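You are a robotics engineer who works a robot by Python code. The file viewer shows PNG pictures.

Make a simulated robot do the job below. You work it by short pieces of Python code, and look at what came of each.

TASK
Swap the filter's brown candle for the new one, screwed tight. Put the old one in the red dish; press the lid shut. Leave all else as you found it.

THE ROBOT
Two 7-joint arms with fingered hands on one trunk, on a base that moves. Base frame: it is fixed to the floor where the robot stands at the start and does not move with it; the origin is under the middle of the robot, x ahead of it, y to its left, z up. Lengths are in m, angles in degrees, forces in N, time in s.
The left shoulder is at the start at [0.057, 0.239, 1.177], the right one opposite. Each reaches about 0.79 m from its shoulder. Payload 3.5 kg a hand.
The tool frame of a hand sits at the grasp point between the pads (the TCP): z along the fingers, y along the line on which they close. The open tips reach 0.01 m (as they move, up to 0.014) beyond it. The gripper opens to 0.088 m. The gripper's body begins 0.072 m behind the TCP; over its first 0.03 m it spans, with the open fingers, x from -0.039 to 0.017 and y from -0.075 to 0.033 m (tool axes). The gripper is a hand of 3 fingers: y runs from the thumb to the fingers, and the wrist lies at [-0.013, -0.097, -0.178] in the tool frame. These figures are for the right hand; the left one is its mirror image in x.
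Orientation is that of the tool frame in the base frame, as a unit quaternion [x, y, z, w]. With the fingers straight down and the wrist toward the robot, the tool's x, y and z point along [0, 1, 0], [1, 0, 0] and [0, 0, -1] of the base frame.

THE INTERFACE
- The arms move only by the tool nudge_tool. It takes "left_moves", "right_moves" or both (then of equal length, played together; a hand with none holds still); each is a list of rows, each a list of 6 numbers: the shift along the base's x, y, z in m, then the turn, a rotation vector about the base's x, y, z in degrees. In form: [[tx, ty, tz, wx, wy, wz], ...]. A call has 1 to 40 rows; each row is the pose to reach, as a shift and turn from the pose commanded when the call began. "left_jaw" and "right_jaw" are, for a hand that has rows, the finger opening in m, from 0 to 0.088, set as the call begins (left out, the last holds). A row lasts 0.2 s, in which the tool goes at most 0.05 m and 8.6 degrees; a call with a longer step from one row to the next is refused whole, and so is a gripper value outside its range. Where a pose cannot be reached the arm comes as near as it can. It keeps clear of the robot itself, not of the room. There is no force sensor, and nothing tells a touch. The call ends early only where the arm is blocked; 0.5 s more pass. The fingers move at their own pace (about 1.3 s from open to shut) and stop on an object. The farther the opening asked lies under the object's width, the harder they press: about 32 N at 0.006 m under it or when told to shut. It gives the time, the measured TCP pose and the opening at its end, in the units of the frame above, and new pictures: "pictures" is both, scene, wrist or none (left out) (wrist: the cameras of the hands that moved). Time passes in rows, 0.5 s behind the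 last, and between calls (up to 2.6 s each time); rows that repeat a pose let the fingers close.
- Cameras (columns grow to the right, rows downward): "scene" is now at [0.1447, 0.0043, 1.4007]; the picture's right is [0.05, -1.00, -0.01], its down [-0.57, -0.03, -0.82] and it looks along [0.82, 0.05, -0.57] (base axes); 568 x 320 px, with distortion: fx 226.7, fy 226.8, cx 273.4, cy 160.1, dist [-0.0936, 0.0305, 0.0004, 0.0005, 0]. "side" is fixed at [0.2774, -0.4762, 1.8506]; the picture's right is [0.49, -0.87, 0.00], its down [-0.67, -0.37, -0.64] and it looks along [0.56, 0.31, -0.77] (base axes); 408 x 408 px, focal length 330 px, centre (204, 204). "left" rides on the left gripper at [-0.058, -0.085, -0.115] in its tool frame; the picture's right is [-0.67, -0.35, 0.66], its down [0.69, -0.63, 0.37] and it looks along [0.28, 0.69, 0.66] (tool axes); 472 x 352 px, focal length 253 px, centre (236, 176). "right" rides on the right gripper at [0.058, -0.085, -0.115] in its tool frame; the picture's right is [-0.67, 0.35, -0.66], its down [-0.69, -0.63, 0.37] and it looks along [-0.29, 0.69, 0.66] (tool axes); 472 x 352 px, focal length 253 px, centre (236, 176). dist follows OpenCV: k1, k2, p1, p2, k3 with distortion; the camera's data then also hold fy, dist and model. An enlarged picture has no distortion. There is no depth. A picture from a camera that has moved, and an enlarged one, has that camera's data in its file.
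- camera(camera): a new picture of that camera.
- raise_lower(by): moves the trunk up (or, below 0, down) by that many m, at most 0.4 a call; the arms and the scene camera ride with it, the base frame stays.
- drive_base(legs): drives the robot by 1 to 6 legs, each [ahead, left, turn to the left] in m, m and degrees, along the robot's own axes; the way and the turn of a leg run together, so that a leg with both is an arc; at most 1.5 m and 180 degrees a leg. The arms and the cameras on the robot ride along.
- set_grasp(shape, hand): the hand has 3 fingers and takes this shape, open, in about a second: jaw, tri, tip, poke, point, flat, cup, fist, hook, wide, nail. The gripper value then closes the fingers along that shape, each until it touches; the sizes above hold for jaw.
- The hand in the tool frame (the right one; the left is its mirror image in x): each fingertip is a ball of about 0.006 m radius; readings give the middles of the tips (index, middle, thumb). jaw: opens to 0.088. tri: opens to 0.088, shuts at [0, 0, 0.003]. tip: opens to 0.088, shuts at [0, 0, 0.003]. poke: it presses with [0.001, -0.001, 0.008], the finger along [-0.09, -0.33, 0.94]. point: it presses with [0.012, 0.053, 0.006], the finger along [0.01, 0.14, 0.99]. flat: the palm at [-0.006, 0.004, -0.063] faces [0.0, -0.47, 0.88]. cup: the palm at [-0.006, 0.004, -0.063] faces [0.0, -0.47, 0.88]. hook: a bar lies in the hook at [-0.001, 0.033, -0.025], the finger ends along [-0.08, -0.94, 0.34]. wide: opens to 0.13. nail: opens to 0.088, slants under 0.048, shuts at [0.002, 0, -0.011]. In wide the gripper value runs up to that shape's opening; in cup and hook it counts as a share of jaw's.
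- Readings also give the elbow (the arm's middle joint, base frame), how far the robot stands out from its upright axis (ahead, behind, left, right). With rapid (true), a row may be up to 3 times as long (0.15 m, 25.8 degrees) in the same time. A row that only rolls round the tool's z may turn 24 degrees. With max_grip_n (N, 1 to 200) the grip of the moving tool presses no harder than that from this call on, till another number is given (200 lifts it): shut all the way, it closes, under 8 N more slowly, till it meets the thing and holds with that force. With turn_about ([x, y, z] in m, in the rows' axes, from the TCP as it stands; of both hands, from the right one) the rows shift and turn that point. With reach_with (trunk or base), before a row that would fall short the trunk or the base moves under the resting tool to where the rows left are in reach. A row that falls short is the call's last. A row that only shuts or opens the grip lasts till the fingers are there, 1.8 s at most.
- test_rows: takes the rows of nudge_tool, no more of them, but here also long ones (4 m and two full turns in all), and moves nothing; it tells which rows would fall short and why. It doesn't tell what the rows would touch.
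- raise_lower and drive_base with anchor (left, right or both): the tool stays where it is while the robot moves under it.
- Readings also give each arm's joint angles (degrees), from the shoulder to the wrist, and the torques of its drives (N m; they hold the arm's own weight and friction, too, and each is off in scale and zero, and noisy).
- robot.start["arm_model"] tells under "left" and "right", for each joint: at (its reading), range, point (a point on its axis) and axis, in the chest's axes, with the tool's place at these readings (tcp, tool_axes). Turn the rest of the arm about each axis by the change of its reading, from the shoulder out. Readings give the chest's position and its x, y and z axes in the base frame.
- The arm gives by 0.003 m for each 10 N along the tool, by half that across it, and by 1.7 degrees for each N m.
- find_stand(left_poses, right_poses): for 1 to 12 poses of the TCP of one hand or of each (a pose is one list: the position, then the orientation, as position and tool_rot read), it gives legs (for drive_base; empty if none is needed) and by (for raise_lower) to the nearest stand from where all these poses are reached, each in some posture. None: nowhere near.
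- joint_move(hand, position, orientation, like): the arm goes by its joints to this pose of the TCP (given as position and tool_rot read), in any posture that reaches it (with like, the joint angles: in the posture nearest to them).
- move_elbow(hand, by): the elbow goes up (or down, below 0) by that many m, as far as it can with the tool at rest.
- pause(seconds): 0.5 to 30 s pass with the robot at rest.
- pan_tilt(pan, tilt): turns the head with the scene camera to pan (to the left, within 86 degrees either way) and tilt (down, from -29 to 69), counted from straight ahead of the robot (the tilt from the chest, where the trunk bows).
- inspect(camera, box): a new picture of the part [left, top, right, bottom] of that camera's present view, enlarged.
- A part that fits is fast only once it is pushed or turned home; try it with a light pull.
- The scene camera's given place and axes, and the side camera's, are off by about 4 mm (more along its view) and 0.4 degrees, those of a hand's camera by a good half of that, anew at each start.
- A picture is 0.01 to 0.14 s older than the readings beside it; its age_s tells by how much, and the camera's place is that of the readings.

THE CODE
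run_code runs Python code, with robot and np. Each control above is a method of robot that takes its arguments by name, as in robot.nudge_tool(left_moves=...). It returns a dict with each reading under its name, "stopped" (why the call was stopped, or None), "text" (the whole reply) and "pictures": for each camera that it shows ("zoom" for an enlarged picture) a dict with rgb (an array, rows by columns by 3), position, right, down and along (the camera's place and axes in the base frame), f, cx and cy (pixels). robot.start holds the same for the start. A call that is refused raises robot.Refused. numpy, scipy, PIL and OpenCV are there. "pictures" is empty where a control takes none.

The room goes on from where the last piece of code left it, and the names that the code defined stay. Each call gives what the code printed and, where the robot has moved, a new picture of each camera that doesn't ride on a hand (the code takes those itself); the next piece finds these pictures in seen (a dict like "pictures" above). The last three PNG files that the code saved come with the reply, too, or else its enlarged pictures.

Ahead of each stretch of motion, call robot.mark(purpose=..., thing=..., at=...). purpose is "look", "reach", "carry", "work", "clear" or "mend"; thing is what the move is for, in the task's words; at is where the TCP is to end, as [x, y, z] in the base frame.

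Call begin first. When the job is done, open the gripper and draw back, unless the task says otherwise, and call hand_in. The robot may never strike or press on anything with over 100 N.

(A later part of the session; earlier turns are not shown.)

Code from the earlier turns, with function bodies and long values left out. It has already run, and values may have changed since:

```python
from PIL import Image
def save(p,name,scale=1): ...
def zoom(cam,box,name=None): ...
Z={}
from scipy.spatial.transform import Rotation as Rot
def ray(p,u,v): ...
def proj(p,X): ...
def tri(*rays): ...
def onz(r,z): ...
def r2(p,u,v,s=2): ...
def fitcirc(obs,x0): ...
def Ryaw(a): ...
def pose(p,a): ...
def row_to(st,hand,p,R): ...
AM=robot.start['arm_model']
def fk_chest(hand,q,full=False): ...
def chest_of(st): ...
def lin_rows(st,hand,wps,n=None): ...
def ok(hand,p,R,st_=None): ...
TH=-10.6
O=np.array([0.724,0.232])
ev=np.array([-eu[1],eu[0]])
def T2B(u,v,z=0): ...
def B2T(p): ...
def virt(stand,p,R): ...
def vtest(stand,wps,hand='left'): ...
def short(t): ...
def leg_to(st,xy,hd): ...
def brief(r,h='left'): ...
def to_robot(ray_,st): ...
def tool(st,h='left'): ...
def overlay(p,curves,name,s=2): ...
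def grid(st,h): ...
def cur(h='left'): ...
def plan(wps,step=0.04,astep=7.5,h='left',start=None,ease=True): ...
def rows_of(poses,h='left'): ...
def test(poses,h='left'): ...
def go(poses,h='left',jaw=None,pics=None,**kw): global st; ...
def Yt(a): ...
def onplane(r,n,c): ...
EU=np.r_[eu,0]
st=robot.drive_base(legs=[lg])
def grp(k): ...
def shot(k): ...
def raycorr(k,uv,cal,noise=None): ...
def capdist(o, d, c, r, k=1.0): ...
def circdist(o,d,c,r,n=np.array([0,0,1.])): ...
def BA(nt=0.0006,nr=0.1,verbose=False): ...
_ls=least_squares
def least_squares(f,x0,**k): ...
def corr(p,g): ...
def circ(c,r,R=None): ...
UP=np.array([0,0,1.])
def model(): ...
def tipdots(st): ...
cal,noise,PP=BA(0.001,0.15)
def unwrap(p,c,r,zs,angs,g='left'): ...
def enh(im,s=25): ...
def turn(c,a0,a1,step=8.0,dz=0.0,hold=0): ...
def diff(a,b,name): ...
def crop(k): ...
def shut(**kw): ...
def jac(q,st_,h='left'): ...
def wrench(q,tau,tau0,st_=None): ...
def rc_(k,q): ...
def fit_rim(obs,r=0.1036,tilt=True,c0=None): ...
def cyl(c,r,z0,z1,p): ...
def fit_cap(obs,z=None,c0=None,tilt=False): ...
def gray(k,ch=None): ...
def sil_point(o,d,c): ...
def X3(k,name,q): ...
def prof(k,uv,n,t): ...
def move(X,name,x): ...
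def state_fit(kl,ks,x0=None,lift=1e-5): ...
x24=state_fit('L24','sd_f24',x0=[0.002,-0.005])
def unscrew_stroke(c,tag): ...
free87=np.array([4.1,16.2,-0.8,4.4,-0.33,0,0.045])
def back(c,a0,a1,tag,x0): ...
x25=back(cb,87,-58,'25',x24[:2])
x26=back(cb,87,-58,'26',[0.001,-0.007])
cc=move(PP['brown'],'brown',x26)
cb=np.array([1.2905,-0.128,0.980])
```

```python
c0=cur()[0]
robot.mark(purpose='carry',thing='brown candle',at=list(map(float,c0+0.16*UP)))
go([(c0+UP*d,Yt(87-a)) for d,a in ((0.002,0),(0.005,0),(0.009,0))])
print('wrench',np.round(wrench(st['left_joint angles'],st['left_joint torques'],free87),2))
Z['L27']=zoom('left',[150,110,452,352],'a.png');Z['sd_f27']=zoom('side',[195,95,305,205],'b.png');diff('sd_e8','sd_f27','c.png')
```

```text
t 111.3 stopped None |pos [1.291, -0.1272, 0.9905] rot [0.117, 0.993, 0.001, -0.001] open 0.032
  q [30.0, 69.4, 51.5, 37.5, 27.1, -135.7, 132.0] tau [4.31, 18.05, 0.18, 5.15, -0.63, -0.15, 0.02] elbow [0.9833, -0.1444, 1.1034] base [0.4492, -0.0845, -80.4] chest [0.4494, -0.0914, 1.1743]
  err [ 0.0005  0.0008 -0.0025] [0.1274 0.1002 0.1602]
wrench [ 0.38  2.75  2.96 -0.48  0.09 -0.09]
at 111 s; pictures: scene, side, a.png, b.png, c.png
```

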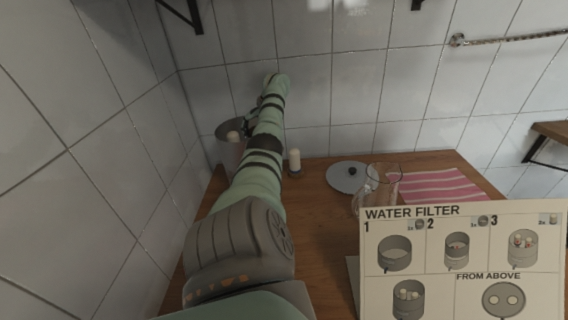

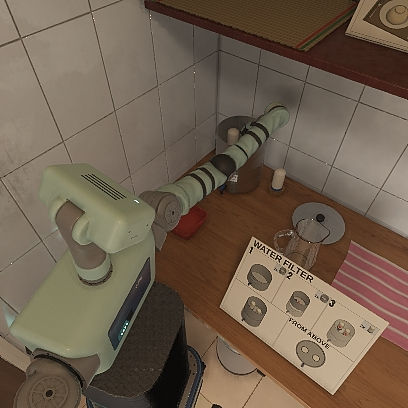

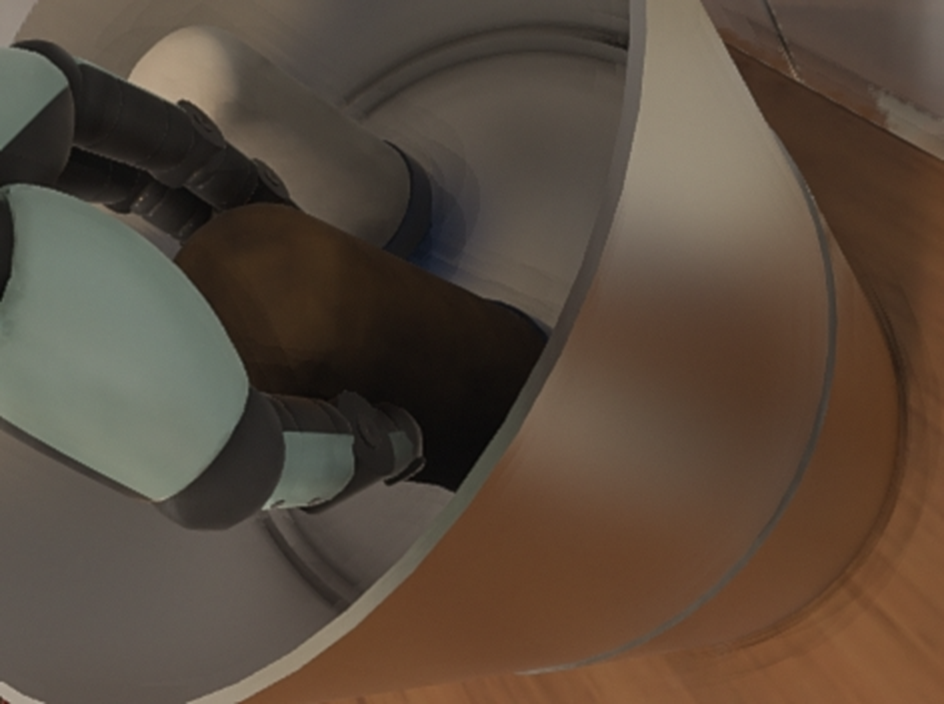

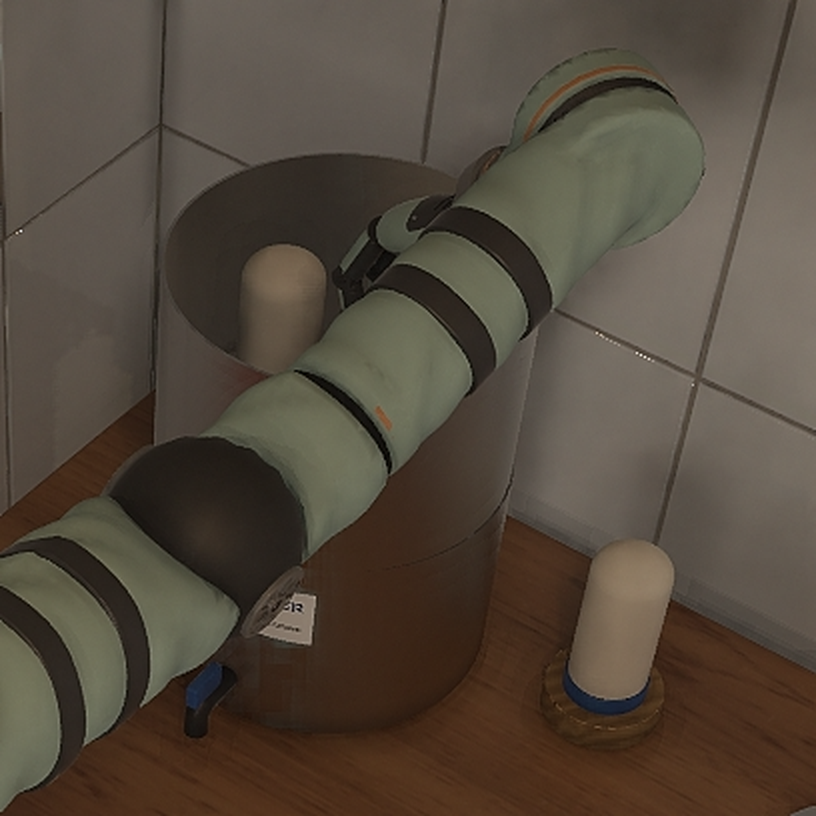

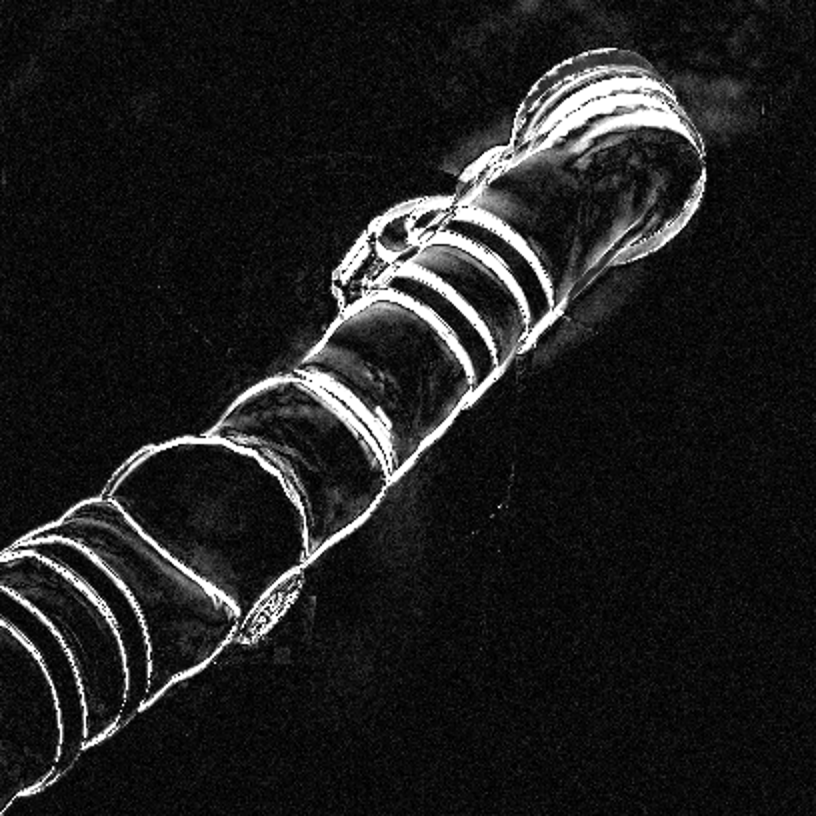

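```python
dsh={'nl':{'sc_d':(450,247),'sd_d':(338,340)},'fl':{'sc_d':(492,126),'sd_d':(462,203)},'fr':{'sc_d':(795,148),'sd_d':(700,330)},'nr':{'sc_d':(780,275),'sd_d':(575,473)}}
for k,v in dsh.items():
    X,e=tri(*[rc_(a,q) for a,q in v.items()]);print(k,X,B2T(X),e)
for nm,qs in (('near',[(380,367),(520,452)]),('far',[(520,226),(660,301)]),('left',[(360,284),(425,223)]),('right',[(620,443),(680,376)])):
    print(nm,[B2T(onz(rc_('sd_d',q),0.788)) for q in qs])
print('card',B2T(tri(rc_('sc_l',(545,265)),rc_('sd_s',(359,695)),rc_('sc_l1',(403,438)))[0]))
LIM=np.array(AM['left']['range'])
def fkb(q):
    cp,cR=chest_of(st);p,Rt,pts,axs=fk_chest('left',q,True);return cp+cR@p,cR@Rt,pts@cR.T+cp
def track(poses,q0=None,W=np.ones(7)):
    q=np.array(st['left_joint angles'] if q0 is None else q0,float);out=[]
    for p,R in poses:
        for it in range(25):
            pp,RR,pts=fkb(q);e=np.r_[p-pp,(R*Rot.from_matrix(RR).inv()).as_rotvec()]
            if np.abs(e).max()<2e-4: break
            e*=min(1,0.01/(np.linalg.norm(e[:3])+1e-9),0.04/(np.linalg.norm(e[3:])+1e-9))
            J=jac(q,st)*W;q=q+np.degrees(W*(J.T@np.linalg.solve(J@J.T+1e-5*np.eye(6),e)))
        out.append((q.copy(),B2T(pts[3]),B2T(pts[5])))
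    return out
def Rlay(az,el,roll):
    # tool z at azimuth az (table frame), el degrees below level; roll lifts the thumb side
    a=np.radians(TH+az);z=np.array([np.cos(a)*np.cos(np.radians(el)),np.sin(a)*np.cos(np.radians(el)),-np.sin(np.radians(el))])
    y=np.array([np.sin(a),-np.cos(a),0]);x=np.cross(y,z)
    y=y*np.cos(np.radians(roll))-x*np.sin(np.radians(roll));return Rot.from_matrix(np.array([np.cross(y,z),y,z]).T)
c0=cur()[0]
for az,el,roll in ((90,20,30),(90,35,15),(90,45,0),(110,25,25),(70,25,25)):
    Rl=Rlay(az,el,roll)
    ps=plan([(c0+0.04*UP,Yt(87)),(c0+0.16*UP,Yt(45)),(T2B(0.40,-0.19,1.13),Yt(10)),(T2B(0.28,-0.18,0.92),Rl),(T2B(0.27,-0.17,0.81),Rl)])
    o=track(ps);print(az,el,roll,len(ps),test(ps[:40]).split('\n')[0][:200])
    for q,e,w in o[10::5]+[o[-1]]: print('   ',np.round(q),e,w)
```

```text
nl [0.9044 0.1394 0.7812] [ 0.1944 -0.0579  0.7812] [0.0055, 0.0055]
fl [1.0429 0.1308 0.7814] [ 0.3321 -0.0408  0.7814] [0.0012, 0.0012]
fr [ 1.019  -0.0735  0.7873] [ 0.3461 -0.2461  0.7873] [0.0024, 0.0024]
nr [ 0.8839 -0.0591  0.7864] [ 0.2107 -0.2567  0.7864] [0.0002, 0.0002]
near [array([ 0.1902, -0.1056,  0.788 ]), array([ 0.1995, -0.2204,  0.788 ])]
far [array([ 0.3375, -0.0917,  0.788 ]), array([ 0.3489, -0.2079,  0.788 ])]
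left [array([ 0.2307, -0.0454,  0.788 ]), array([ 0.2975, -0.0402,  0.788 ])]
right [array([ 0.2451, -0.2636,  0.788 ]), array([ 0.3098, -0.2583,  0.788 ])]
card [ 0.2245 -0.5251  1.0165]
90 20 30 29 left hand would fall short: row 20, 21, 22, 23, 24, 25, 26, 27, 28, 29 (row 20: joint 4 at its end (1 is at the shoulder); short by 0.017 m and 5.0 degrees; another posture of the arm reaches the last
    [  36.   60.   81.  101.   53. -177.   72.] [ 0.316  -0.347   1.0713] [ 0.4131 -0.2463  1.3222]
    [  63.   53.   89.  131.   53. -206.   32.] [ 0.3077 -0.4454  1.1163] [ 0.2811 -0.2201  1.2924]
    [  33.   20.   90.  150.   73. -211.   30.] [ 0.1875 -0.4198  0.9293] [ 0.2357 -0.2892  1.1806]
    [ -17.  -14.   50.  143.  104. -250.   99.] [-0.0556 -0.2425  0.8897] [ 0.1975 -0.3233  0.999 ]
    [ -23.  -17.   45.  131.  109. -265.  119.] [-0.0809 -0.2315  0.9014] [ 0.1923 -0.3167  0.9267]
90 35 15 26 left hand would fall short: row 18, 19, 20, 21, 22, 23, 24, 25, 26 (row 18: joint 4 at its end (1 is at the shoulder); short by 0.018 m and 4.0 degrees; another posture of the arm reaches the last pos
    [  37.   59.   82.  102.   53. -178.   71.] [ 0.316  -0.3505  1.072 ] [ 0.4089 -0.2436  1.3219]
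    [  60.   50.   91.  135.   56. -206.   30.] [ 0.3018 -0.4477  1.0974] [ 0.2655 -0.226   1.2764]
    [   0.   -4.   76.  154.  107. -228.   84.] [ 0.0248 -0.2944  0.8691] [ 0.1986 -0.2949  1.0978]
    [ -12.  -27.   64.  136.  124. -282.  129.] [-0.1045 -0.293   0.8999] [ 0.1796 -0.2942  0.9426]
    [ -12.  -27.   64.  136.  124. -282.  129.] [-0.1045 -0.293   0.8999] [ 0.1796 -0.2942  0.9426]
90 45 0 25 left hand would fall short: row 17, 18, 19, 20, 21, 22, 23, 24, 25 (row 17: joint 4 at its end (1 is at the shoulder); short by 0.009 m and 1.0 degrees; another posture of the arm reaches the last pos
    [  35.   60.   81.  100.   54. -175.   73.] [ 0.3163 -0.3419  1.0715] [ 0.418  -0.2468  1.3228]
    [  57.   49.   93.  138.   57. -204.   33.] [ 0.2984 -0.444   1.0823] [ 0.2573 -0.2276  1.2667]
    [  -8.  -16.   69.  153.  117. -252.  119.] [-0.0448 -0.2817  0.8794] [ 0.1829 -0.2967  1.0539]
    [ -13.  -28.   65.  137.  126. -285.  148.] [-0.1113 -0.2907  0.9035] [ 0.173  -0.2867  0.9447]
110 25 25 27 every row is in reach
    [  37.   59.   82.  102.   53. -177.   72.] [ 0.316  -0.3493  1.0717] [ 0.4103 -0.2446  1.322 ]
    [  59.   51.   89.  131.   51. -206.   35.] [ 0.3034 -0.4436  1.0971] [ 0.2833 -0.2294  1.2874]
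    [  15.   10.   78.  146.   66. -207.   55.] [ 0.1176 -0.349   0.8821] [ 0.2553 -0.3141  1.1318]
    [ -29.    8.   33.  127.   90. -212.  119.] [ 0.0194 -0.1479  0.9191] [ 0.2403 -0.3299  0.9442]
    [ -30.    9.   31.  125.   93. -214.  124.] [ 0.0214 -0.1426  0.9226] [ 0.2399 -0.3288  0.9327]
70 25 25 29 left hand would fall short: row 19, 20, 21, 22, 23, 24, 25, 26, 27, 28, 29 (row 19: joint 4 at its end (1 is at the shoulder); short by 0.015 m and 5.0 degrees; another posture of the arm reaches the 
    [  38.   59.   82.  103.   53. -179.   71.] [ 0.3158 -0.3542  1.0722] [ 0.4052 -0.243   1.3215]
    [  65.   53.   90.  133.   56. -207.   27.] [ 0.3073 -0.4498  1.1226] [ 0.2684 -0.2166  1.2858]
    [  42.   23.  103.  155.   87. -211.   13.] [ 0.2073 -0.452   0.9583] [ 0.2018 -0.2645  1.1759]
    [  27.  -30.  113.  150.  159. -288.   59.] [-0.0711 -0.4326  0.9067] [ 0.1503 -0.279   1.0064]
    [  26.  -34.  115.  137.  169. -309.   65.] [-0.0945 -0.4303  0.916 ] [ 0.1449 -0.2724  0.9327]
at 111 s; pictures: scene, side
```

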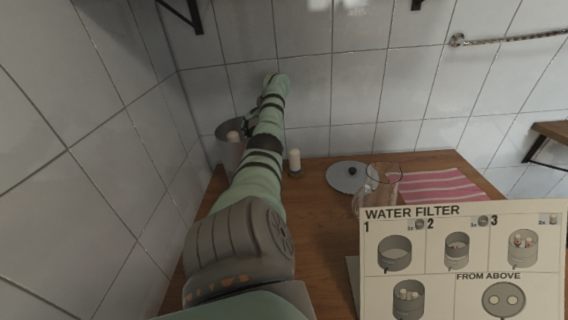

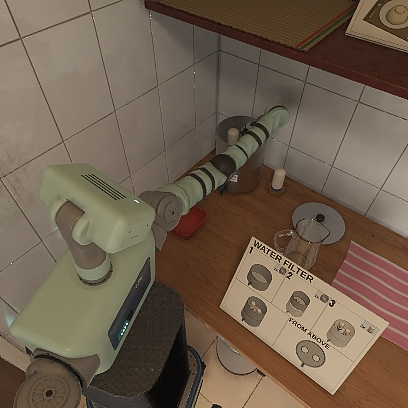

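```python
c0=cur()[0]
ps=plan([(c0+0.035*UP,Yt(85)),(c0+0.155*UP+np.array([-0.004,0.004,0]),Yt(45))],step=0.022,astep=7)
t=test(ps);print(t)
if 'every row' in t:
    go(ps);stL28=st
    Z['L28']=zoom('left',[180,130,472,352],'a.png');Z['sd_f28']=zoom('side',[205,70,305,170],'b.png');Z['sc_f28']=zoom('scene',[215,50,310,150],'c.png')
```

```text
every row is in reach
left fingertips at the last pose, as now bent (base frame): [[1.31, -0.114, 1.144], [1.303, -0.101, 1.143], [1.266, -0.139, 1.144]]
t 113.6 stopped None |pos [1.2877, -0.1252, 1.1452] rot [0.464, 0.886, 0.003, -0.001] open 0.0322
  q [21.0, 77.1, 59.6, 61.7, 47.3, -142.4, 92.8] tau [2.98, 18.36, 1.55, 4.4, -0.35, 0.06, 0.07] elbow [0.9932, -0.103, 1.1369] base [0.4492, -0.0845, -80.4] chest [0.4492, -0.0912, 1.1745]
  err [ 0.0012 -0.0012 -0.0028] [ 0.3575 -0.059   0.3177]
at 114 s; pictures: scene, side, a.png, b.png, c.png
```

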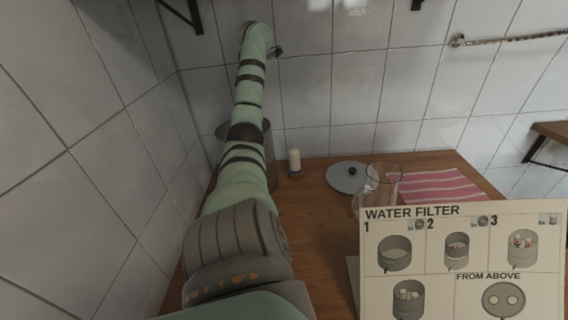

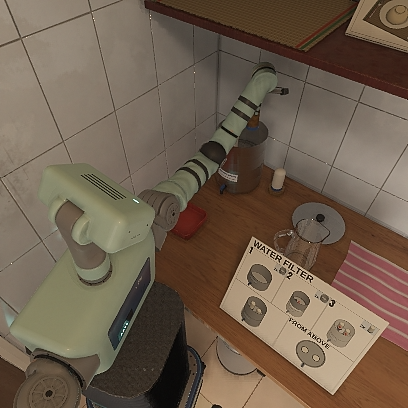

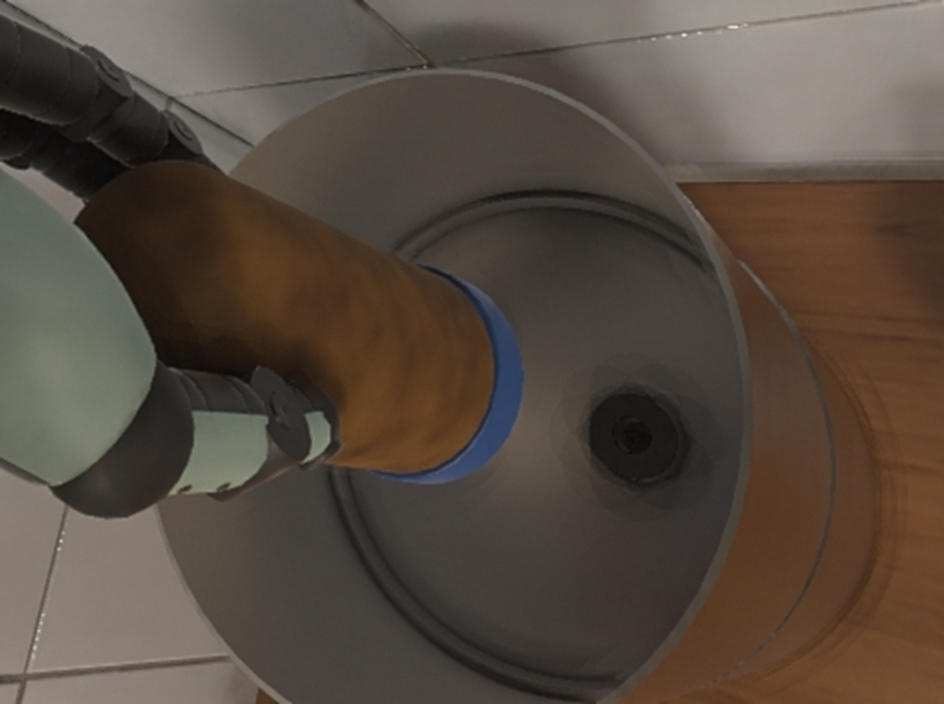

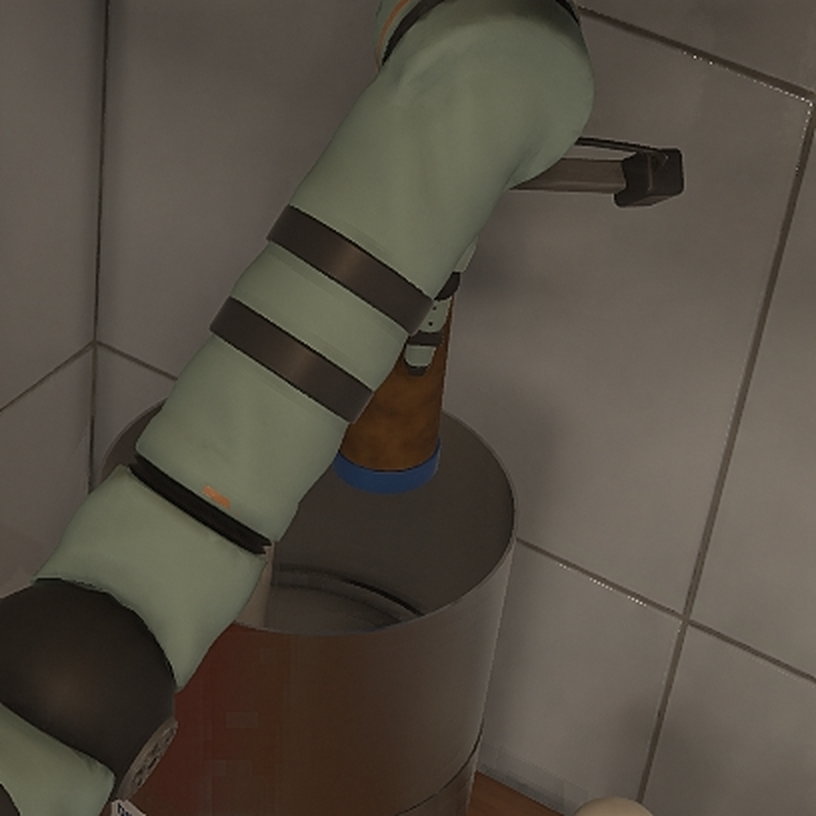

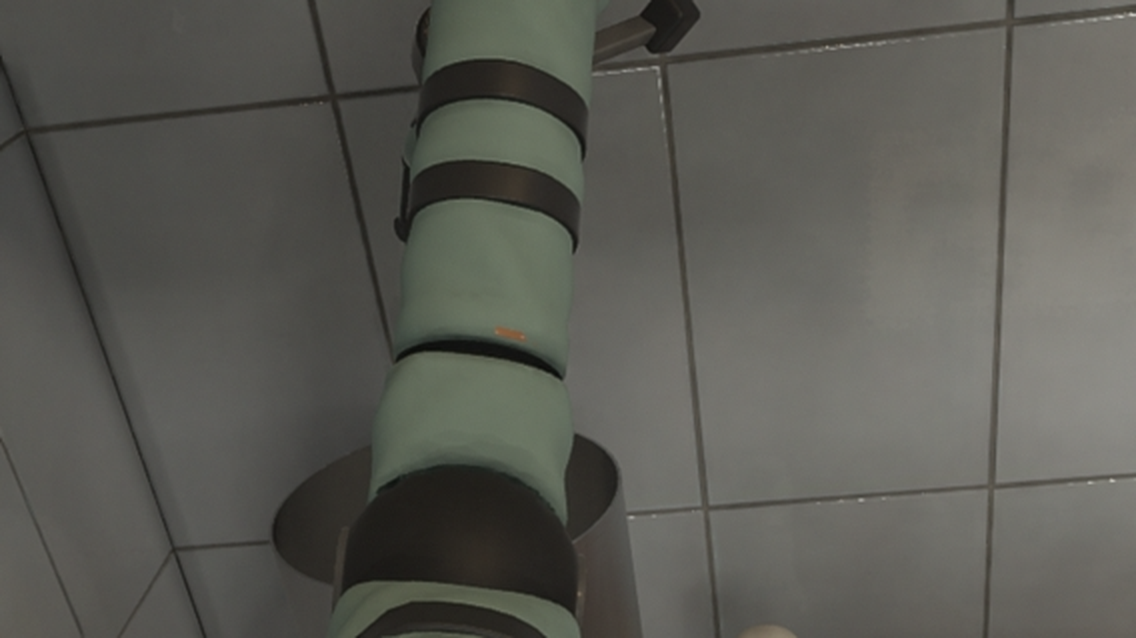

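```python
Z['L28s']=zoom('left',[338,236,418,296])
Image.fromarray(np.clip(Z['L28s']['rgb'].astype(float)*3.0,0,255).astype('uint8')).resize((944,704),Image.LANCZOS).save('a.png')
Z['sd_c28']=zoom('side',[220,100,288,168],'b.png')
obs={'L28':[(80,210),(115,176),(165,160),(215,170),(290,206),(380,250)],'sd_f28':[(448,330),(440,425),(345,432)]}
p_,R_=tool(st)
c,tl,e=fit_cap(obs,c0=p_+0.013*UP,tilt=True);print(R_.inv().apply(c-p_),tl,e)
def fit_circle(obs,c0,r0,fix_r=None,fix_z=None):
    def res(x):
        out=[circdist(*rc_(k,q),x[:3],x[3])/0.0005 for k,qs in obs.items() for q in qs]
        if fix_r: out.append((x[3]-fix_r)/1e-4)
        if fix_z: out.append((x[2]-fix_z)/1e-4)
        return out
    s=_ls(res,np.r_[c0,r0],x_scale='jac');return s.x,np.round(s.fun,1)
x,e=fit_circle({'L28':[(524,375),(515,420),(490,458),(450,481),(515,335)],'sd_f28':[(338,473),(360,488),(390,492),(420,487),(437,474)]},p_-0.077*UP,0.026);print('collar bottom',x,R_.inv().apply(x[:3]-p_),e)
x,e=fit_circle({'L28':[(495,370),(487,415),(465,450),(420,473),(485,325),(455,285)],'sd_f28':[(345,457),(365,468),(390,471),(415,467),(434,455)]},p_-0.067*UP,0.024,fix_r=0.024);print('ceramic bottom',x,R_.inv().apply(x[:3]-p_),e)
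orim={'L28':[(232,172),(300,111),(380,76),(440,68),(520,81),(600,120),(670,177),(725,265),(752,400),(738,530),(700,610),(640,683),(160,530),(190,600),(240,668)],'sd_f28':[(450,410),(495,450),(515,510),(495,570),(440,610),(370,630),(300,634),(150,408),(110,452)],'sc_f28':[(273,525),(300,478),(360,448),(290,560),(585,437),(620,475),(600,522)]}
print('rim',fit_rim(orim,tilt=False));print(fit_circle(orim,PP['rim'][:3],0.103))
```

```text
[ 0.0084  0.0005 -0.0109] [-6.9008  1.989 ] [-0.5  0.5  0.2 -0.1 -0.1 -0.5  0.1 -3.9 -4.  -0.  -1.2  0.3]
collar bottom [ 1.2834 -0.1241  1.069   0.026 ] [ 0.003  -0.0032  0.0762] [ 0.4  0.   0.1 -0.1 -0.2 -0.1  0.7 -0.6 -0.1  0. ]
ceramic bottom [ 1.2824 -0.124   1.08    0.024 ] [ 0.0037 -0.004   0.0652] [ 0.3  0.5  0.8 -0.3  0.1  0.7  0.8  0.6 -0.7 -1.2 -0.6  0.2]
rim (array([ 1.296 , -0.0831,  1.0233]), array([-0., -0.]), array([-1. ,  0.2,  0.6,  0.5, -0.4, -0.7,  0.6,  1. ,  0.5,  1. ,  0.7,
        0.6, -0.6, -0.4, -0.2,  0.8, -0.2, -2.5, -1.2, -0.6, -0.2,  0.8,
        0.5, -0.2, -0.7,  2.1, -0.3, -2.3, -1.8, -1.3,  0.3, -0. , -0. ]))
(array([ 1.2959, -0.0833,  1.0236,  0.1033]), array([-1.6,  0.7,  1.6,  1.5, -0.3, -1.1,  1.6,  2.3,  1.1,  2.3,  1.5,
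        1.2, -1. , -0.7, -0.3,  1.6, -0.3, -4.9, -1.9, -0.7,  0.1,  2.2,
        1.5,  0.3, -0.6,  4.4, -0.6, -3.5, -3.9, -2.4,  1.1]))
at 114 s; pictures: a.png, b.png
```

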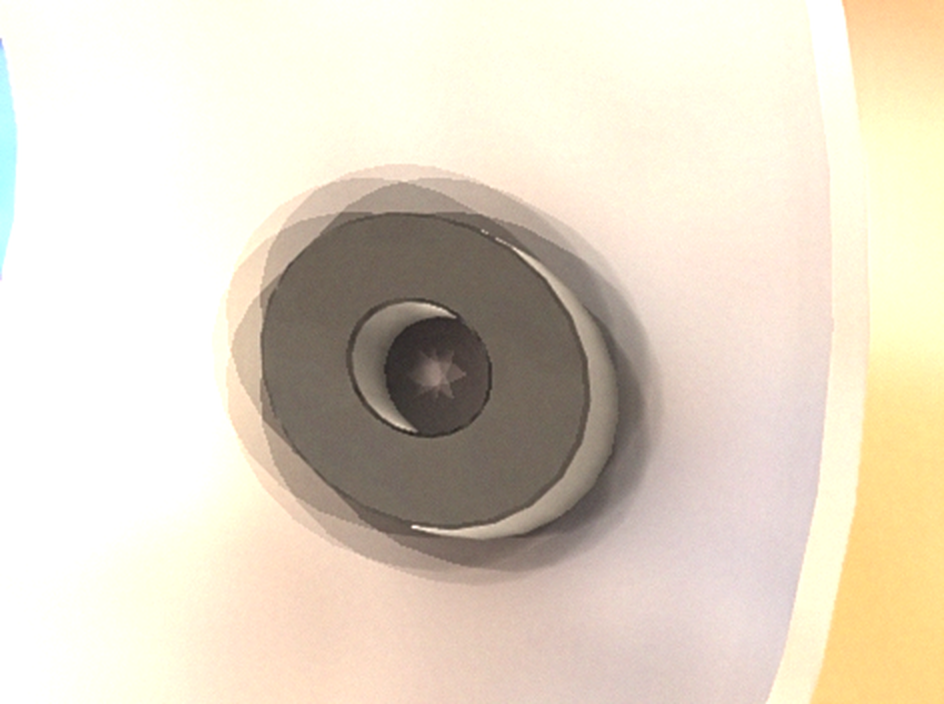

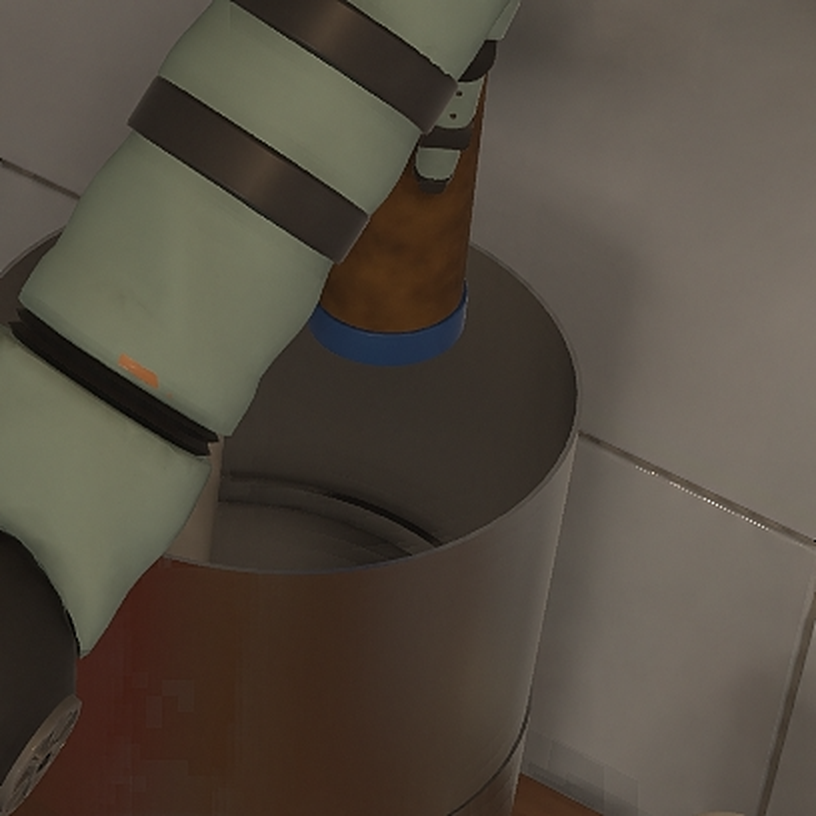

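```python
sock_obs={'L28s':[(262,340),(285,262),(340,221),(410,212),(500,243),(560,305),(588,390),(570,465),(520,513),(450,527),(370,505),(295,445)]}
hole_obs={'L28s':[(348,358),(365,316),(410,298),(460,314),(492,372),(478,416),(432,437),(380,418)]}
for z_ in (0.897,0.900): print(fit_circle(sock_obs,[1.29,-0.127,z_],0.02,fix_z=z_)[0],fit_circle(hole_obs,[1.29,-0.127,z_],0.008,fix_z=z_)[0])
HS=[(-0.005,0.040,0.003,.007),(0.009,0.040,0.003,.007),(0,-0.040,0.002,.007),(-0.008,0.044,-0.012,.009),(0.012,0.049,-0.012,.009),(-0.011,0.043,-0.03,.009),(0.015,0.051,-0.033,.009),(-0.012,0.028,-0.062,.011),(0.014,0.028,-0.07,.011),(0,-0.040,-0.012,.009),(0,-0.035,-0.035,.011),(0,-0.025,-0.055,.015),
(0,0,-0.085,0.022),(0.01,-0.035,-0.11,0.03),(0.012,-0.06,-0.135,.047),(0.013,-0.097,-0.178,.06),(-0.06,-0.09,-0.12,.024),(-0.035,-0.085,-0.13,.015)]
HS=np.array(HS)
ZT,ZF,ZR=0.756,0.760,0.788
def dish_clear(P,r):
    u,v,z=P;du=max(0.195-u,u-0.343);dv=max(-0.261-v,v+0.043);d=max(du,dv)
    wall=np.hypot(abs(d) if d<0 else (np.hypot(max(du,0),max(dv,0))),max(0,z-ZR))-r-0.002
    return min(wall,z-(ZF if d<0 else ZT)-r)
def hand_clear(p,R): return min(dish_clear(B2T(p+R.apply(s[:3])),s[3]) for s in HS)
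def lay_pose(az,el,roll,uv=(0.269,-0.125),gap=0.002):
    R=Rlay(az,el,roll);z=R.apply([0,0,1]);c=R.apply([0.003,-0.003,0.077])
    h=0.026*np.cos(np.radians(el))+gap+ZF
    p=T2B(uv[0],uv[1],0)-0.03*np.r_[z[:2],0];p[2]=h-c[2];return p,R
rng=np.random.default_rng(0)
def ik(p,R,q0):
    def f(q):
        pp,RR,_=fkb(q);return np.r_[(pp-p)*100,(R*Rot.from_matrix(RR).inv()).as_rotvec()*20,(q-q0)*2e-4]
    s=_ls(f,np.clip(q0,LIM[:,0]+6,LIM[:,1]-6),bounds=(LIM[:,0]+5,LIM[:,1]-5),max_nfev=60)
    return s.x if np.abs(s.fun[:6]).max()<0.08 else None
for el in (15,25,35):
    for az in (80,95,110,125):
        best=max(((hand_clear(*lay_pose(az,el,ro)),ro) for ro in range(0,61,10)))
        p,R=lay_pose(az,el,best[1]);sol=[]
        for q0 in ([-30,10,30,125,90,-150,120],[20,20,0,120,60,-150,90],[60,60,60,120,0,-140,60],[-40,50,0,120,100,-120,120],[100,60,120,120,0,-100,0]):
            q=ik(p,R,np.array(q0,float))
            if q is not None: sol.append((np.round(q).astype(int).tolist(),np.round(B2T(fkb(q)[2][3]),2).tolist()))
        print(el,az,'roll',best[1],'clear %.3f'%best[0],'z %.3f'%p[2]);[print('     ',s) for s in sol]
```

```text
[ 1.2887 -0.1258  0.897   0.0158] [ 1.2886 -0.1259  0.897   0.0069]
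[ 1.2883 -0.1266  0.9     0.0156] [ 1.2882 -0.1267  0.9     0.0069]
15 80 roll 20 clear 0.016 z 0.803
      ([-48, 47, -9, 127, 36, -142, 95], [0.14, -0.06, 1.05])
      ([-49, 32, 0, 127, 16, -130, 71], [0.07, -0.05, 1.02])
      ([-42, 64, -23, 127, 59, -151, 122], [0.21, -0.09, 1.09])
15 95 roll 20 clear 0.011 z 0.803
      ([-43, 41, 1, 122, 58, -159, 105], [0.13, -0.07, 1.02])
      ([-40, 19, 14, 122, 20, -138, 66], [0.04, -0.09, 0.96])
      ([50, -18, 133, 124, -41, -26, -63], [-0.0, -0.52, 0.94])
      ([-39, 65, -16, 122, 82, -158, 133], [0.23, -0.11, 1.08])
      ([53, -16, 136, 123, -37, -23, -69], [0.01, -0.53, 0.94])
15 110 roll 20 clear 0.007 z 0.803
      ([-32, 18, 22, 115, 40, -159, 81], [0.06, -0.13, 0.94])
      ([-30, 14, 25, 115, 29, -152, 70], [0.04, -0.14, 0.93])
      ([34, -18, 107, 117, -59, -59, -18], [-0.01, -0.46, 0.9])
      ([-34, 73, -18, 115, 97, -148, 135], [0.26, -0.13, 1.1])
      ([54, -7, 132, 116, -72, -33, -33], [0.05, -0.53, 0.95])
15 125 roll 0 clear -0.003 z 0.804
      ([-16, 9, 38, 102, 14, -159, 85], [0.05, -0.21, 0.89])
      ([-16, 9, 38, 102, 14, -159, 85], [0.05, -0.21, 0.89])
      ([-2, -4, 59, 102, -31, -122, 49], [0.02, -0.29, 0.87])
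      ([-15, 80, -40, 102, 121, -149, 162], [0.29, -0.19, 1.1])
      ([55, 3, 135, 102, -117, -44, 30], [0.11, -0.53, 0.96])
25 80 roll 10 clear 0.033 z 0.815
      ([-54, 40, -2, 132, 22, -130, 92], [0.1, -0.04, 1.06])
      ([-53, 19, 9, 132, 1, -113, 63], [0.01, -0.05, 1.02])
      ([-49, 66, -19, 132, 52, -144, 130], [0.21, -0.08, 1.11])
25 95 roll 20 clear 0.022 z 0.815
      ([-48, 33, 11, 129, 40, -138, 84], [0.08, -0.05, 1.02])
      ([-46, 24, 16, 129, 29, -133, 70], [0.05, -0.07, 1.0])
      ([47, -18, 129, 131, -18, -44, -69], [-0.0, -0.51, 0.93])
      ([-49, 71, -9, 129, 68, -135, 123], [0.23, -0.1, 1.13])
      ([51, -15, 134, 131, -15, -41, -77], [0.01, -0.52, 0.94])
25 110 roll 0 clear 0.020 z 0.815
      ([-33, 16, 23, 119, 32, -159, 98], [0.04, -0.12, 0.94])
      ([-32, 14, 25, 119, 27, -155, 93], [0.04, -0.13, 0.93])
      ([40, -18, 114, 120, -65, -49, 0], [-0.0, -0.48, 0.91])
      ([-31, 81, -26, 119, 103, -149, 166], [0.28, -0.15, 1.13])
      ([56, -7, 135, 120, -76, -26, -12], [0.05, -0.54, 0.96])
25 125 roll 0 clear 0.018 z 0.815
      ([-19, 8, 41, 111, 21, -159, 88], [0.04, -0.19, 0.9])
      ([-19, 8, 41, 111, 21, -159, 88], [0.04, -0.19, 0.9])
      ([-1, -7, 64, 111, -28, -118, 44], [0.01, -0.3, 0.87])
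      ([-30, 82, -23, 110, 112, -141, 160], [0.28, -0.16, 1.13])
      ([57, 3, 134, 111, -97, -39, 11], [0.11, -0.54, 0.97])
35 80 roll 10 clear 0.039 z 0.825
      ([-61, 28, 10, 137, 12, -108, 73], [0.03, -0.03, 1.07])
      ([-60, 22, 13, 137, 8, -105, 66], [0.01, -0.03, 1.05])
      ([45, -18, 140, 138, 27, -57, -89], [-0.01, -0.5, 0.92])
      ([-60, 74, -13, 137, 42, -124, 129], [0.23, -0.08, 1.17])
      ([45, -18, 140, 138, 27, -57, -89], [-0.01, -0.5, 0.92])
35 95 roll 0 clear 0.035 z 0.825
      ([-51, 34, 10, 132, 39, -143, 109], [0.08, -0.05, 1.04])
      ([-45, 11, 22, 132, 11, -125, 74], [-0.01, -0.09, 0.97])
      ([48, -18, 132, 133, -14, -39, -54], [-0.0, -0.51, 0.93])
      ([-52, 69, -7, 132, 71, -146, 151], [0.22, -0.08, 1.13])
      ([51, -16, 136, 133, -10, -38, -60], [0.01, -0.52, 0.94])
35 110 roll 0 clear 0.031 z 0.825
      ([-39, 21, 24, 126, 47, -159, 110], [0.05, -0.09, 0.97])
      ([-37, 15, 27, 126, 33, -150, 95], [0.03, -0.11, 0.95])
      ([40, -16, 117, 128, -44, -54, -13], [0.01, -0.48, 0.91])
      ([-49, 75, -5, 125, 90, -143, 159], [0.25, -0.11, 1.14])
      ([59, -3, 138, 127, -41, -31, -42], [0.08, -0.55, 0.97])
35 125 roll 0 clear 0.029 z 0.825
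      ([-23, 8, 42, 119, 30, -159, 92], [0.03, -0.17, 0.9])
      ([-23, 8, 42, 119, 30, -159, 92], [0.03, -0.17, 0.9])
      ([22, -12, 92, 120, -43, -89, 20], [0.02, -0.41, 0.88])
      ([-47, 81, -5, 117, 102, -134, 159], [0.27, -0.13, 1.16])
      ([58, 3, 133, 119, -71, -41, -8], [0.11, -0.54, 0.97])
at 114 s; pictures: none, as the robot has not moved
```

```python
pD,RD=lay_pose(95,20,20);print(B2T(pD),hand_clear(pD,RD))
qD=ik(pD,RD,np.array([-43,55,-8,125,68,-150,120.]));print(np.round(qD),B2T(fkb(qD)[2][3]))
RIM=np.array([1.296,-0.0832,1.0233])
CS=np.array([(0.002,-0.002,z,0.026) for z in (-0.01,0.02,0.055)]+[(0.003,-0.003,0.082,0.008)]+[(0.003+0.02*np.cos(a),-0.003+0.02*np.sin(a),0.071,0.007) for a in np.arange(0,6.28,0.785)])
def tank_clear(P,r):
    return np.hypot(max(0,np.hypot(*(P[:2]-RIM[:2]))-0.104),max(0,P[2]-RIM[2]))-r
def path_report(q0,q1,S=np.vstack([HS,CS]),n=11):
    for t in np.linspace(0,1,n):
        q=q0+(q1-q0)*t;p,Rm,pts=fkb(q);R=Rot.from_matrix(Rm);W=[(p+R.apply(s[:3]),s[3]) for s in S]
        print('%.1f'%t,'tcp',B2T(p),'elbow',B2T(pts[3]),'tank %.3f'%min(tank_clear(*w) for w in W),'wall %.3f'%min(0.066-B2T(w[0])[1]-w[1] for w in W),'top %.2f'%max(w[0][2]+w[1] for w in W))
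q0=np.array(st['left_joint angles'])
for dz in (0.07,0.12):
    qA=ik(pD+dz*UP,RD,np.array([-43,60,-8,130,68,-150,120.]));print(dz,qA if qA is None else np.round(qA))
    if qA is not None: path_report(q0,qA)
```

```text
[ 0.2715 -0.1531  0.8092] 0.017670576044283036
[ -46.   57.   -5.  126.   69. -151.  119.] [ 0.1902 -0.0768  1.0775]
0.07 [ -58.   94.   -6.  137.   84. -130.  135.]
0.0 tcp [ 0.6183 -0.2438  1.1459] elbow [ 0.3265 -0.2774  1.1345] tank 0.033 wall 0.254 top 1.38
0.1 tcp [ 0.6192 -0.2565  1.1733] elbow [ 0.3232 -0.2597  1.1364] tank 0.061 wall 0.274 top 1.39
0.2 tcp [ 0.6162 -0.2828  1.1835] elbow [ 0.3195 -0.2433  1.14  ] tank 0.075 wall 0.301 top 1.37
0.3 tcp [ 0.6084 -0.3148  1.1723] elbow [ 0.3154 -0.2281  1.1452] tank 0.070 wall 0.325 top 1.34
0.4 tcp [ 0.5936 -0.3433  1.139 ] elbow [ 0.311  -0.2143  1.1517] tank 0.042 wall 0.348 top 1.29
0.5 tcp [ 0.5698 -0.3593  1.0876] elbow [ 0.3066 -0.2019  1.1595] tank -0.003 wall 0.359 top 1.24
0.6 tcp [ 0.5345 -0.3561  1.0255] elbow [ 0.3021 -0.191   1.1685] tank -0.002 wall 0.351 top 1.18
0.7 tcp [ 0.4863 -0.3307  0.963 ] elbow [ 0.2976 -0.1816  1.1784] tank 0.013 wall 0.322 top 1.12
0.8 tcp [ 0.4251 -0.284   0.9113] elbow [ 0.2933 -0.1739  1.1892] tank 0.057 wall 0.272 top 1.08
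0.9 tcp [ 0.3524 -0.2218  0.8809] elbow [ 0.2893 -0.1679  1.2006] tank 0.107 wall 0.206 top 1.05
1.0 tcp [ 0.2715 -0.1531  0.8792] elbow [ 0.2856 -0.1637  1.2125] tank 0.181 wall 0.133 top 1.04
0.12 None
at 114 s; pictures: none, as the robot has not moved
```

```python
ALLS=np.vstack([HS,CS])
def clear_pose(p,R,S=ALLS):
    W=p+R.apply(S[:,:3]);return min(tank_clear(w,r) for w,r in zip(W,S[:,3]))
def seg_min(q0,q1,S=ALLS):
    m=9
    for t in np.linspace(0.1,1,19):
        p,Rm,_=fkb(q0+(q1-q0)*t);m=min(m,clear_pose(p,Rot.from_matrix(Rm),S))
    return m
# Cartesian candidates, tracked with least joint motion
for yaw1,w1,w2,R2 in [(0,(0.45,-0.20,1.14),(0.38,-0.15,0.97),Rlay(80,50,10)),(-20,(0.45,-0.17,1.14),(0.38,-0.13,0.97),Rlay(70,55,10)),(-10,(0.46,-0.15,1.13),(0.39,-0.12,0.95),Rlay(90,45,15))]:
    ps=plan([(T2B(*w1),Yt(yaw1)),(T2B(*w2),R2),(pD+0.03*UP+0.012*EU,RD),(pD,RD)])
    o=track(ps);print(len(ps),'tank %.3f'%min(clear_pose(*x) for x in ps),test(ps).split('\n')[0][:160])
    for q,e,w in o[3::4]+[o[-1]]: print('   ',np.round(q),e,w)
for w,R2 in [((0.38,-0.17,0.98),Rlay(90,40,15)),((0.38,-0.15,1.02),Rlay(90,40,15)),((0.40,-0.15,1.02),Rlay(95,30,20))]:
    for qs in ([-30,70,10,110,70,-140,110.],[-10,55,35,115,50,-150,90.]):
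        qA=ik(T2B(*w),R2,np.array(qs))
        if qA is None: print(w,None);continue
        print(w,np.round(qA),B2T(fkb(qA)[2][3]),'tank %.3f'%seg_min(q0,qA))
```

```text
20 tank 0.033 every row is in reach
    [  36.   60.   81.  100.   59. -179.   72.] [ 0.3166 -0.3456  1.0739] [ 0.4172 -0.2447  1.3234]
    [  63.   59.   90.  115.   59. -202.   37.] [ 0.319  -0.4219  1.136 ] [ 0.3394 -0.1933  1.3087]
    [  29.   31.  102.  133.  100. -213.   44.] [ 0.2282 -0.3712  0.9469] [ 0.2934 -0.2136  1.178 ]
    [  30.   -8.  106.  140.  130. -276.   78.] [ 0.0429 -0.4341  0.8888] [ 0.2368 -0.2766  1.0307]
    [  33.  -26.  111.  128.  120. -313.  112.] [-0.05   -0.4564  0.9101] [ 0.1982 -0.3117  0.9123]
    [  33.  -26.  111.  128.  120. -313.  112.] [-0.05   -0.4564  0.9101] [ 0.1982 -0.3117  0.9123]
23 tank 0.033 every row is in reach
    [  22.   65.   80.   89.   62. -164.   73.] [ 0.3153 -0.2882  1.0774] [ 0.4527 -0.2386  1.3247]
    [  63.   67.   93.  101.   60. -197.   38.] [ 0.329  -0.3891  1.1587] [ 0.3831 -0.1581  1.3207]
    [  69.   64.  102.  116.   67. -212.    9.] [ 0.325  -0.41    1.1635] [ 0.3215 -0.1408  1.2637]
    [  51.   35.  125.  135.  118. -240.   16.] [ 0.251  -0.4559  1.0064] [ 0.2588 -0.1892  1.1128]
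    [  62.    3.  140.  137.  156. -310.   46.] [ 0.1072 -0.5565  0.9841] [ 0.2169 -0.291   0.9862]
    [  61.   -4.  147.  127.  166. -334.   56.] [ 0.0638 -0.558   0.9741] [ 0.1982 -0.3117  0.9123]
21 tank 0.029 every row is in reach
    [  21.   65.   85.   91.   62. -166.   71.] [ 0.3134 -0.2833  1.0738] [ 0.4416 -0.2161  1.322 ]
    [  60.   70.   98.  101.   60. -197.   33.] [ 0.3319 -0.3692  1.1595] [ 0.3705 -0.1271  1.3093]
    [  33.   46.  105.  120.   86. -207.   35.] [ 0.2817 -0.3569  1.0053] [ 0.3313 -0.1713  1.219 ]
    [  24.    4.  102.  134.  125. -263.   76.] [ 0.0988 -0.3943  0.8846] [ 0.2766 -0.2482  1.0566]
    [  27.  -27.  104.  130.  117. -306.  113.] [-0.0567 -0.4357  0.903 ] [ 0.2018 -0.3121  0.9229]
    [  27.  -28.  104.  128.  117. -308.  116.] [-0.0613 -0.4347  0.9042] [ 0.1982 -0.3117  0.9123]
(0.38, -0.17, 0.98) [ -59.   48.   54.  135.   74. -131.   73.] [ 0.1422 -0.0357  1.1189] tank -0.026
(0.38, -0.17, 0.98) [ -37.   33.   58.  136.   69. -147.   59.] [ 0.1227 -0.0817  1.0027] tank -0.026
(0.38, -0.15, 1.02) [ -57.   44.   65.  136.   80. -136.   66.] [ 0.1269 -0.0318  1.1088] tank -0.026
(0.38, -0.15, 1.02) [ -34.   33.   69.  137.   80. -157.   57.] [ 0.1308 -0.0912  0.9954] tank -0.026
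(0.4, -0.15, 1.02) [ -56.   53.   59.  129.   87. -148.   74.] [ 0.169  -0.0486  1.1226] tank -0.026
(0.4, -0.15, 1.02) [ -11.   30.   69.  130.   51. -159.   27.] [ 0.1627 -0.1896  0.9326] tank -0.026
at 114 s; pictures: scene, side
```

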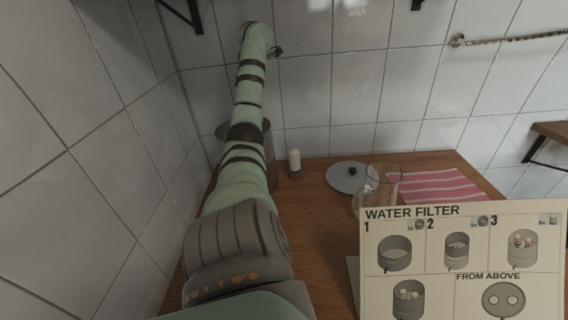

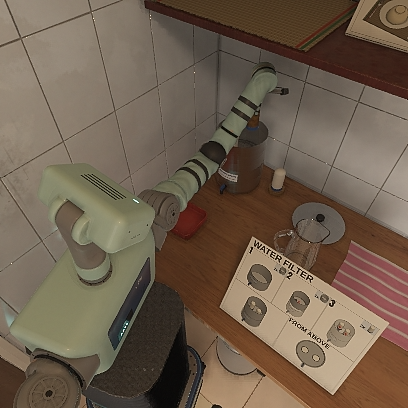

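```python
import time
CARD=(T2B(0.067,-0.527,0.757),T2B(0.2245,-0.525,1.017),T2B(0.2245,-0.94,1.017))
def segd(P,a,b_):
    t=np.clip((P-a)@(b_-a)/((b_-a)@(b_-a)),0,1);return np.linalg.norm(P-a-t*(b_-a))
def arm_clear(q,S=ALLS):
    p,Rm,pts=fkb(q);W=p+S[:,:3]@Rm.T;r=S[:,3]
    A_=np.array([pts[3]+(pts[5]-pts[3])*t for t in np.linspace(0,1,6)]+[(pts[1]+pts[3])/2]);W=np.vstack([W,A_]);r=np.r_[r,np.full(len(A_),0.055)]
    tk=np.hypot(np.maximum(0,np.hypot(*(W[:,:2]-RIM[:2]).T)-0.104),np.maximum(0,W[:,2]-RIM[2]))-r
    v=(W[:,:2]-O)@ev;wall=0.066-v-r
    cd=np.array([min(segd(w,CARD[0],CARD[1]),segd(w,CARD[1],CARD[2])) for w in W[-9:]])-r[-9:]
    return min(tk.min(),wall.min(),cd.min(),(1.45-W[:,2]-r).min(),(W[:,2]-r-0.775).min())
res_=[];t0=time.time()
while time.time()-t0<40:
    w=(rng.uniform(0.24,0.36),rng.uniform(-0.22,-0.09),rng.uniform(0.85,0.95));a=(rng.uniform(80,110),rng.uniform(20,40),rng.uniform(10,25))
    qs=np.array([-45,rng.uniform(15,95),rng.uniform(-10,40),130,rng.uniform(20,90),-140,110.])
    q=ik(T2B(*w),Rlay(*a),qs)
    if q is None: continue
    m=min(arm_clear(q0+(q-q0)*t) for t in np.linspace(0.08,1,16));res_.append((m,w,a,q))
res_.sort(key=lambda x:-x[0]);print(len(res_))
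for m,w,a,q in res_[:8]: print('%.3f'%m,np.round(w,3),np.round(a),np.round(q),B2T(fkb(q)[2][3]))
```

```text
198
0.048 [ 0.281 -0.217  0.9  ] [106.  22.  16.] [ -38.   99.   -8.  133.  115. -141.  148.] [ 0.3039 -0.2022  1.2114]
0.031 [ 0.333 -0.125  0.916] [106.  29.  15.] [-43. 134. -42. 130.  72. -63. 127.] [ 0.2894 -0.3299  1.3172]
0.030 [ 0.264 -0.215  0.906] [103.  24.  24.] [ -59.   97.   12.  139.  106. -134.  137.] [ 0.2925 -0.1811  1.2244]
0.030 [ 0.291 -0.199  0.89 ] [91. 23. 12.] [ -42.   97.  -14.  138.   96. -143.  149.] [ 0.2988 -0.1881  1.2046]
0.028 [ 0.304 -0.111  0.898] [99. 26. 19.] [-42. 125. -44. 136.  62. -78. 133.] [ 0.3005 -0.289   1.2945]
0.022 [ 0.299 -0.113  0.885] [92. 25. 20.] [-49. 121. -37. 137.  57. -86. 136.] [ 0.3058 -0.2725  1.276 ]
0.018 [ 0.252 -0.186  0.86 ] [107.  20.  15.] [ -33.   87.  -21.  132.  114. -153.  159.] [ 0.2907 -0.1688  1.1564]
0.014 [ 0.266 -0.213  0.932] [109.  23.  23.] [ -61.   88.   24.  138.  126. -155.  148.] [ 0.2763 -0.1476  1.2119]
at 114 s; pictures: none, as the robot has not moved
```

```python
pD,RD=lay_pose(96,20,22,uv=(0.272,-0.125));print(B2T(pD),hand_clear(pD,RD))
out=[];t0=time.time()
while time.time()-t0<50:
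    w=(rng.uniform(0.265,0.31),rng.uniform(-0.22,-0.16),rng.uniform(0.865,0.91));a=(rng.uniform(94,108),rng.uniform(20,26),rng.uniform(15,26))
    qs=np.array([-45,rng.uniform(85,115),rng.uniform(-25,10),134,rng.uniform(85,115),-130,140.])
    q=ik(T2B(*w),Rlay(*a),qs)
    if q is None or q[3]>138: continue
    m=min(arm_clear(q0+(q-q0)*t) for t in np.linspace(0.08,1,16))
    if m<0.035: continue
    o=track(plan([(pD,RD)],start=(T2B(*w),Rlay(*a)),step=0.03),q);Q=np.array([x[0] for x in o]);mg=np.minimum(Q-LIM[:,0],LIM[:,1]-Q).min(0)
    out.append((m,min(mg[5],mg[6]),w,a,q,Q[-1],o[-1][1]))
out.sort(key=lambda x:-(x[0]*1000+min(x[1],20)))
for m,mg,w,a,q,qe,e in out[:6]: print('%.3f %.0f'%(m,mg),np.round(w,3),np.round(a),np.round(q),np.round(qe),e)
```

```text
[ 0.2749 -0.153   0.8091] 0.014031792954623938
0.053 28 [ 0.294 -0.215  0.889] [105.  21.  16.] [ -28.  100.  -21.  130.  110. -136.  143.] [ -36.   83.  -28.  126.   77. -131.  129.] [ 0.2772 -0.1486  1.1405]
0.052 25 [ 0.284 -0.21   0.886] [102.  20.  17.] [ -30.   98.  -21.  133.  107. -139.  144.] [ -37.   81.  -26.  126.   77. -132.  129.] [ 0.2733 -0.1431  1.1377]
0.051 27 [ 0.268 -0.219  0.894] [106.  23.  22.] [ -41.  101.   -7.  136.  108. -131.  139.] [ -39.   79.  -22.  126.   76. -134.  128.] [ 0.2658 -0.1337  1.1325]
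0.051 26 [ 0.265 -0.216  0.902] [104.  22.  23.] [ -49.  101.    0.  137.  108. -132.  138.] [ -40.   78.  -21.  126.   76. -135.  127.] [ 0.2631 -0.1305  1.1306]
0.050 31 [ 0.278 -0.202  0.883] [99. 24. 20.] [ -44.  102.  -11.  137.   95. -125.  137.] [ -37.   81.  -25.  126.   77. -132.  128.] [ 0.2724 -0.142   1.1372]
0.050 24 [ 0.274 -0.218  0.893] [102.  22.  21.] [ -38.   98.  -10.  136.  107. -138.  142.] [ -40.   78.  -20.  126.   76. -136.  127.] [ 0.261  -0.1282  1.1291]
at 114 s; pictures: none, as the robot has not moved
```

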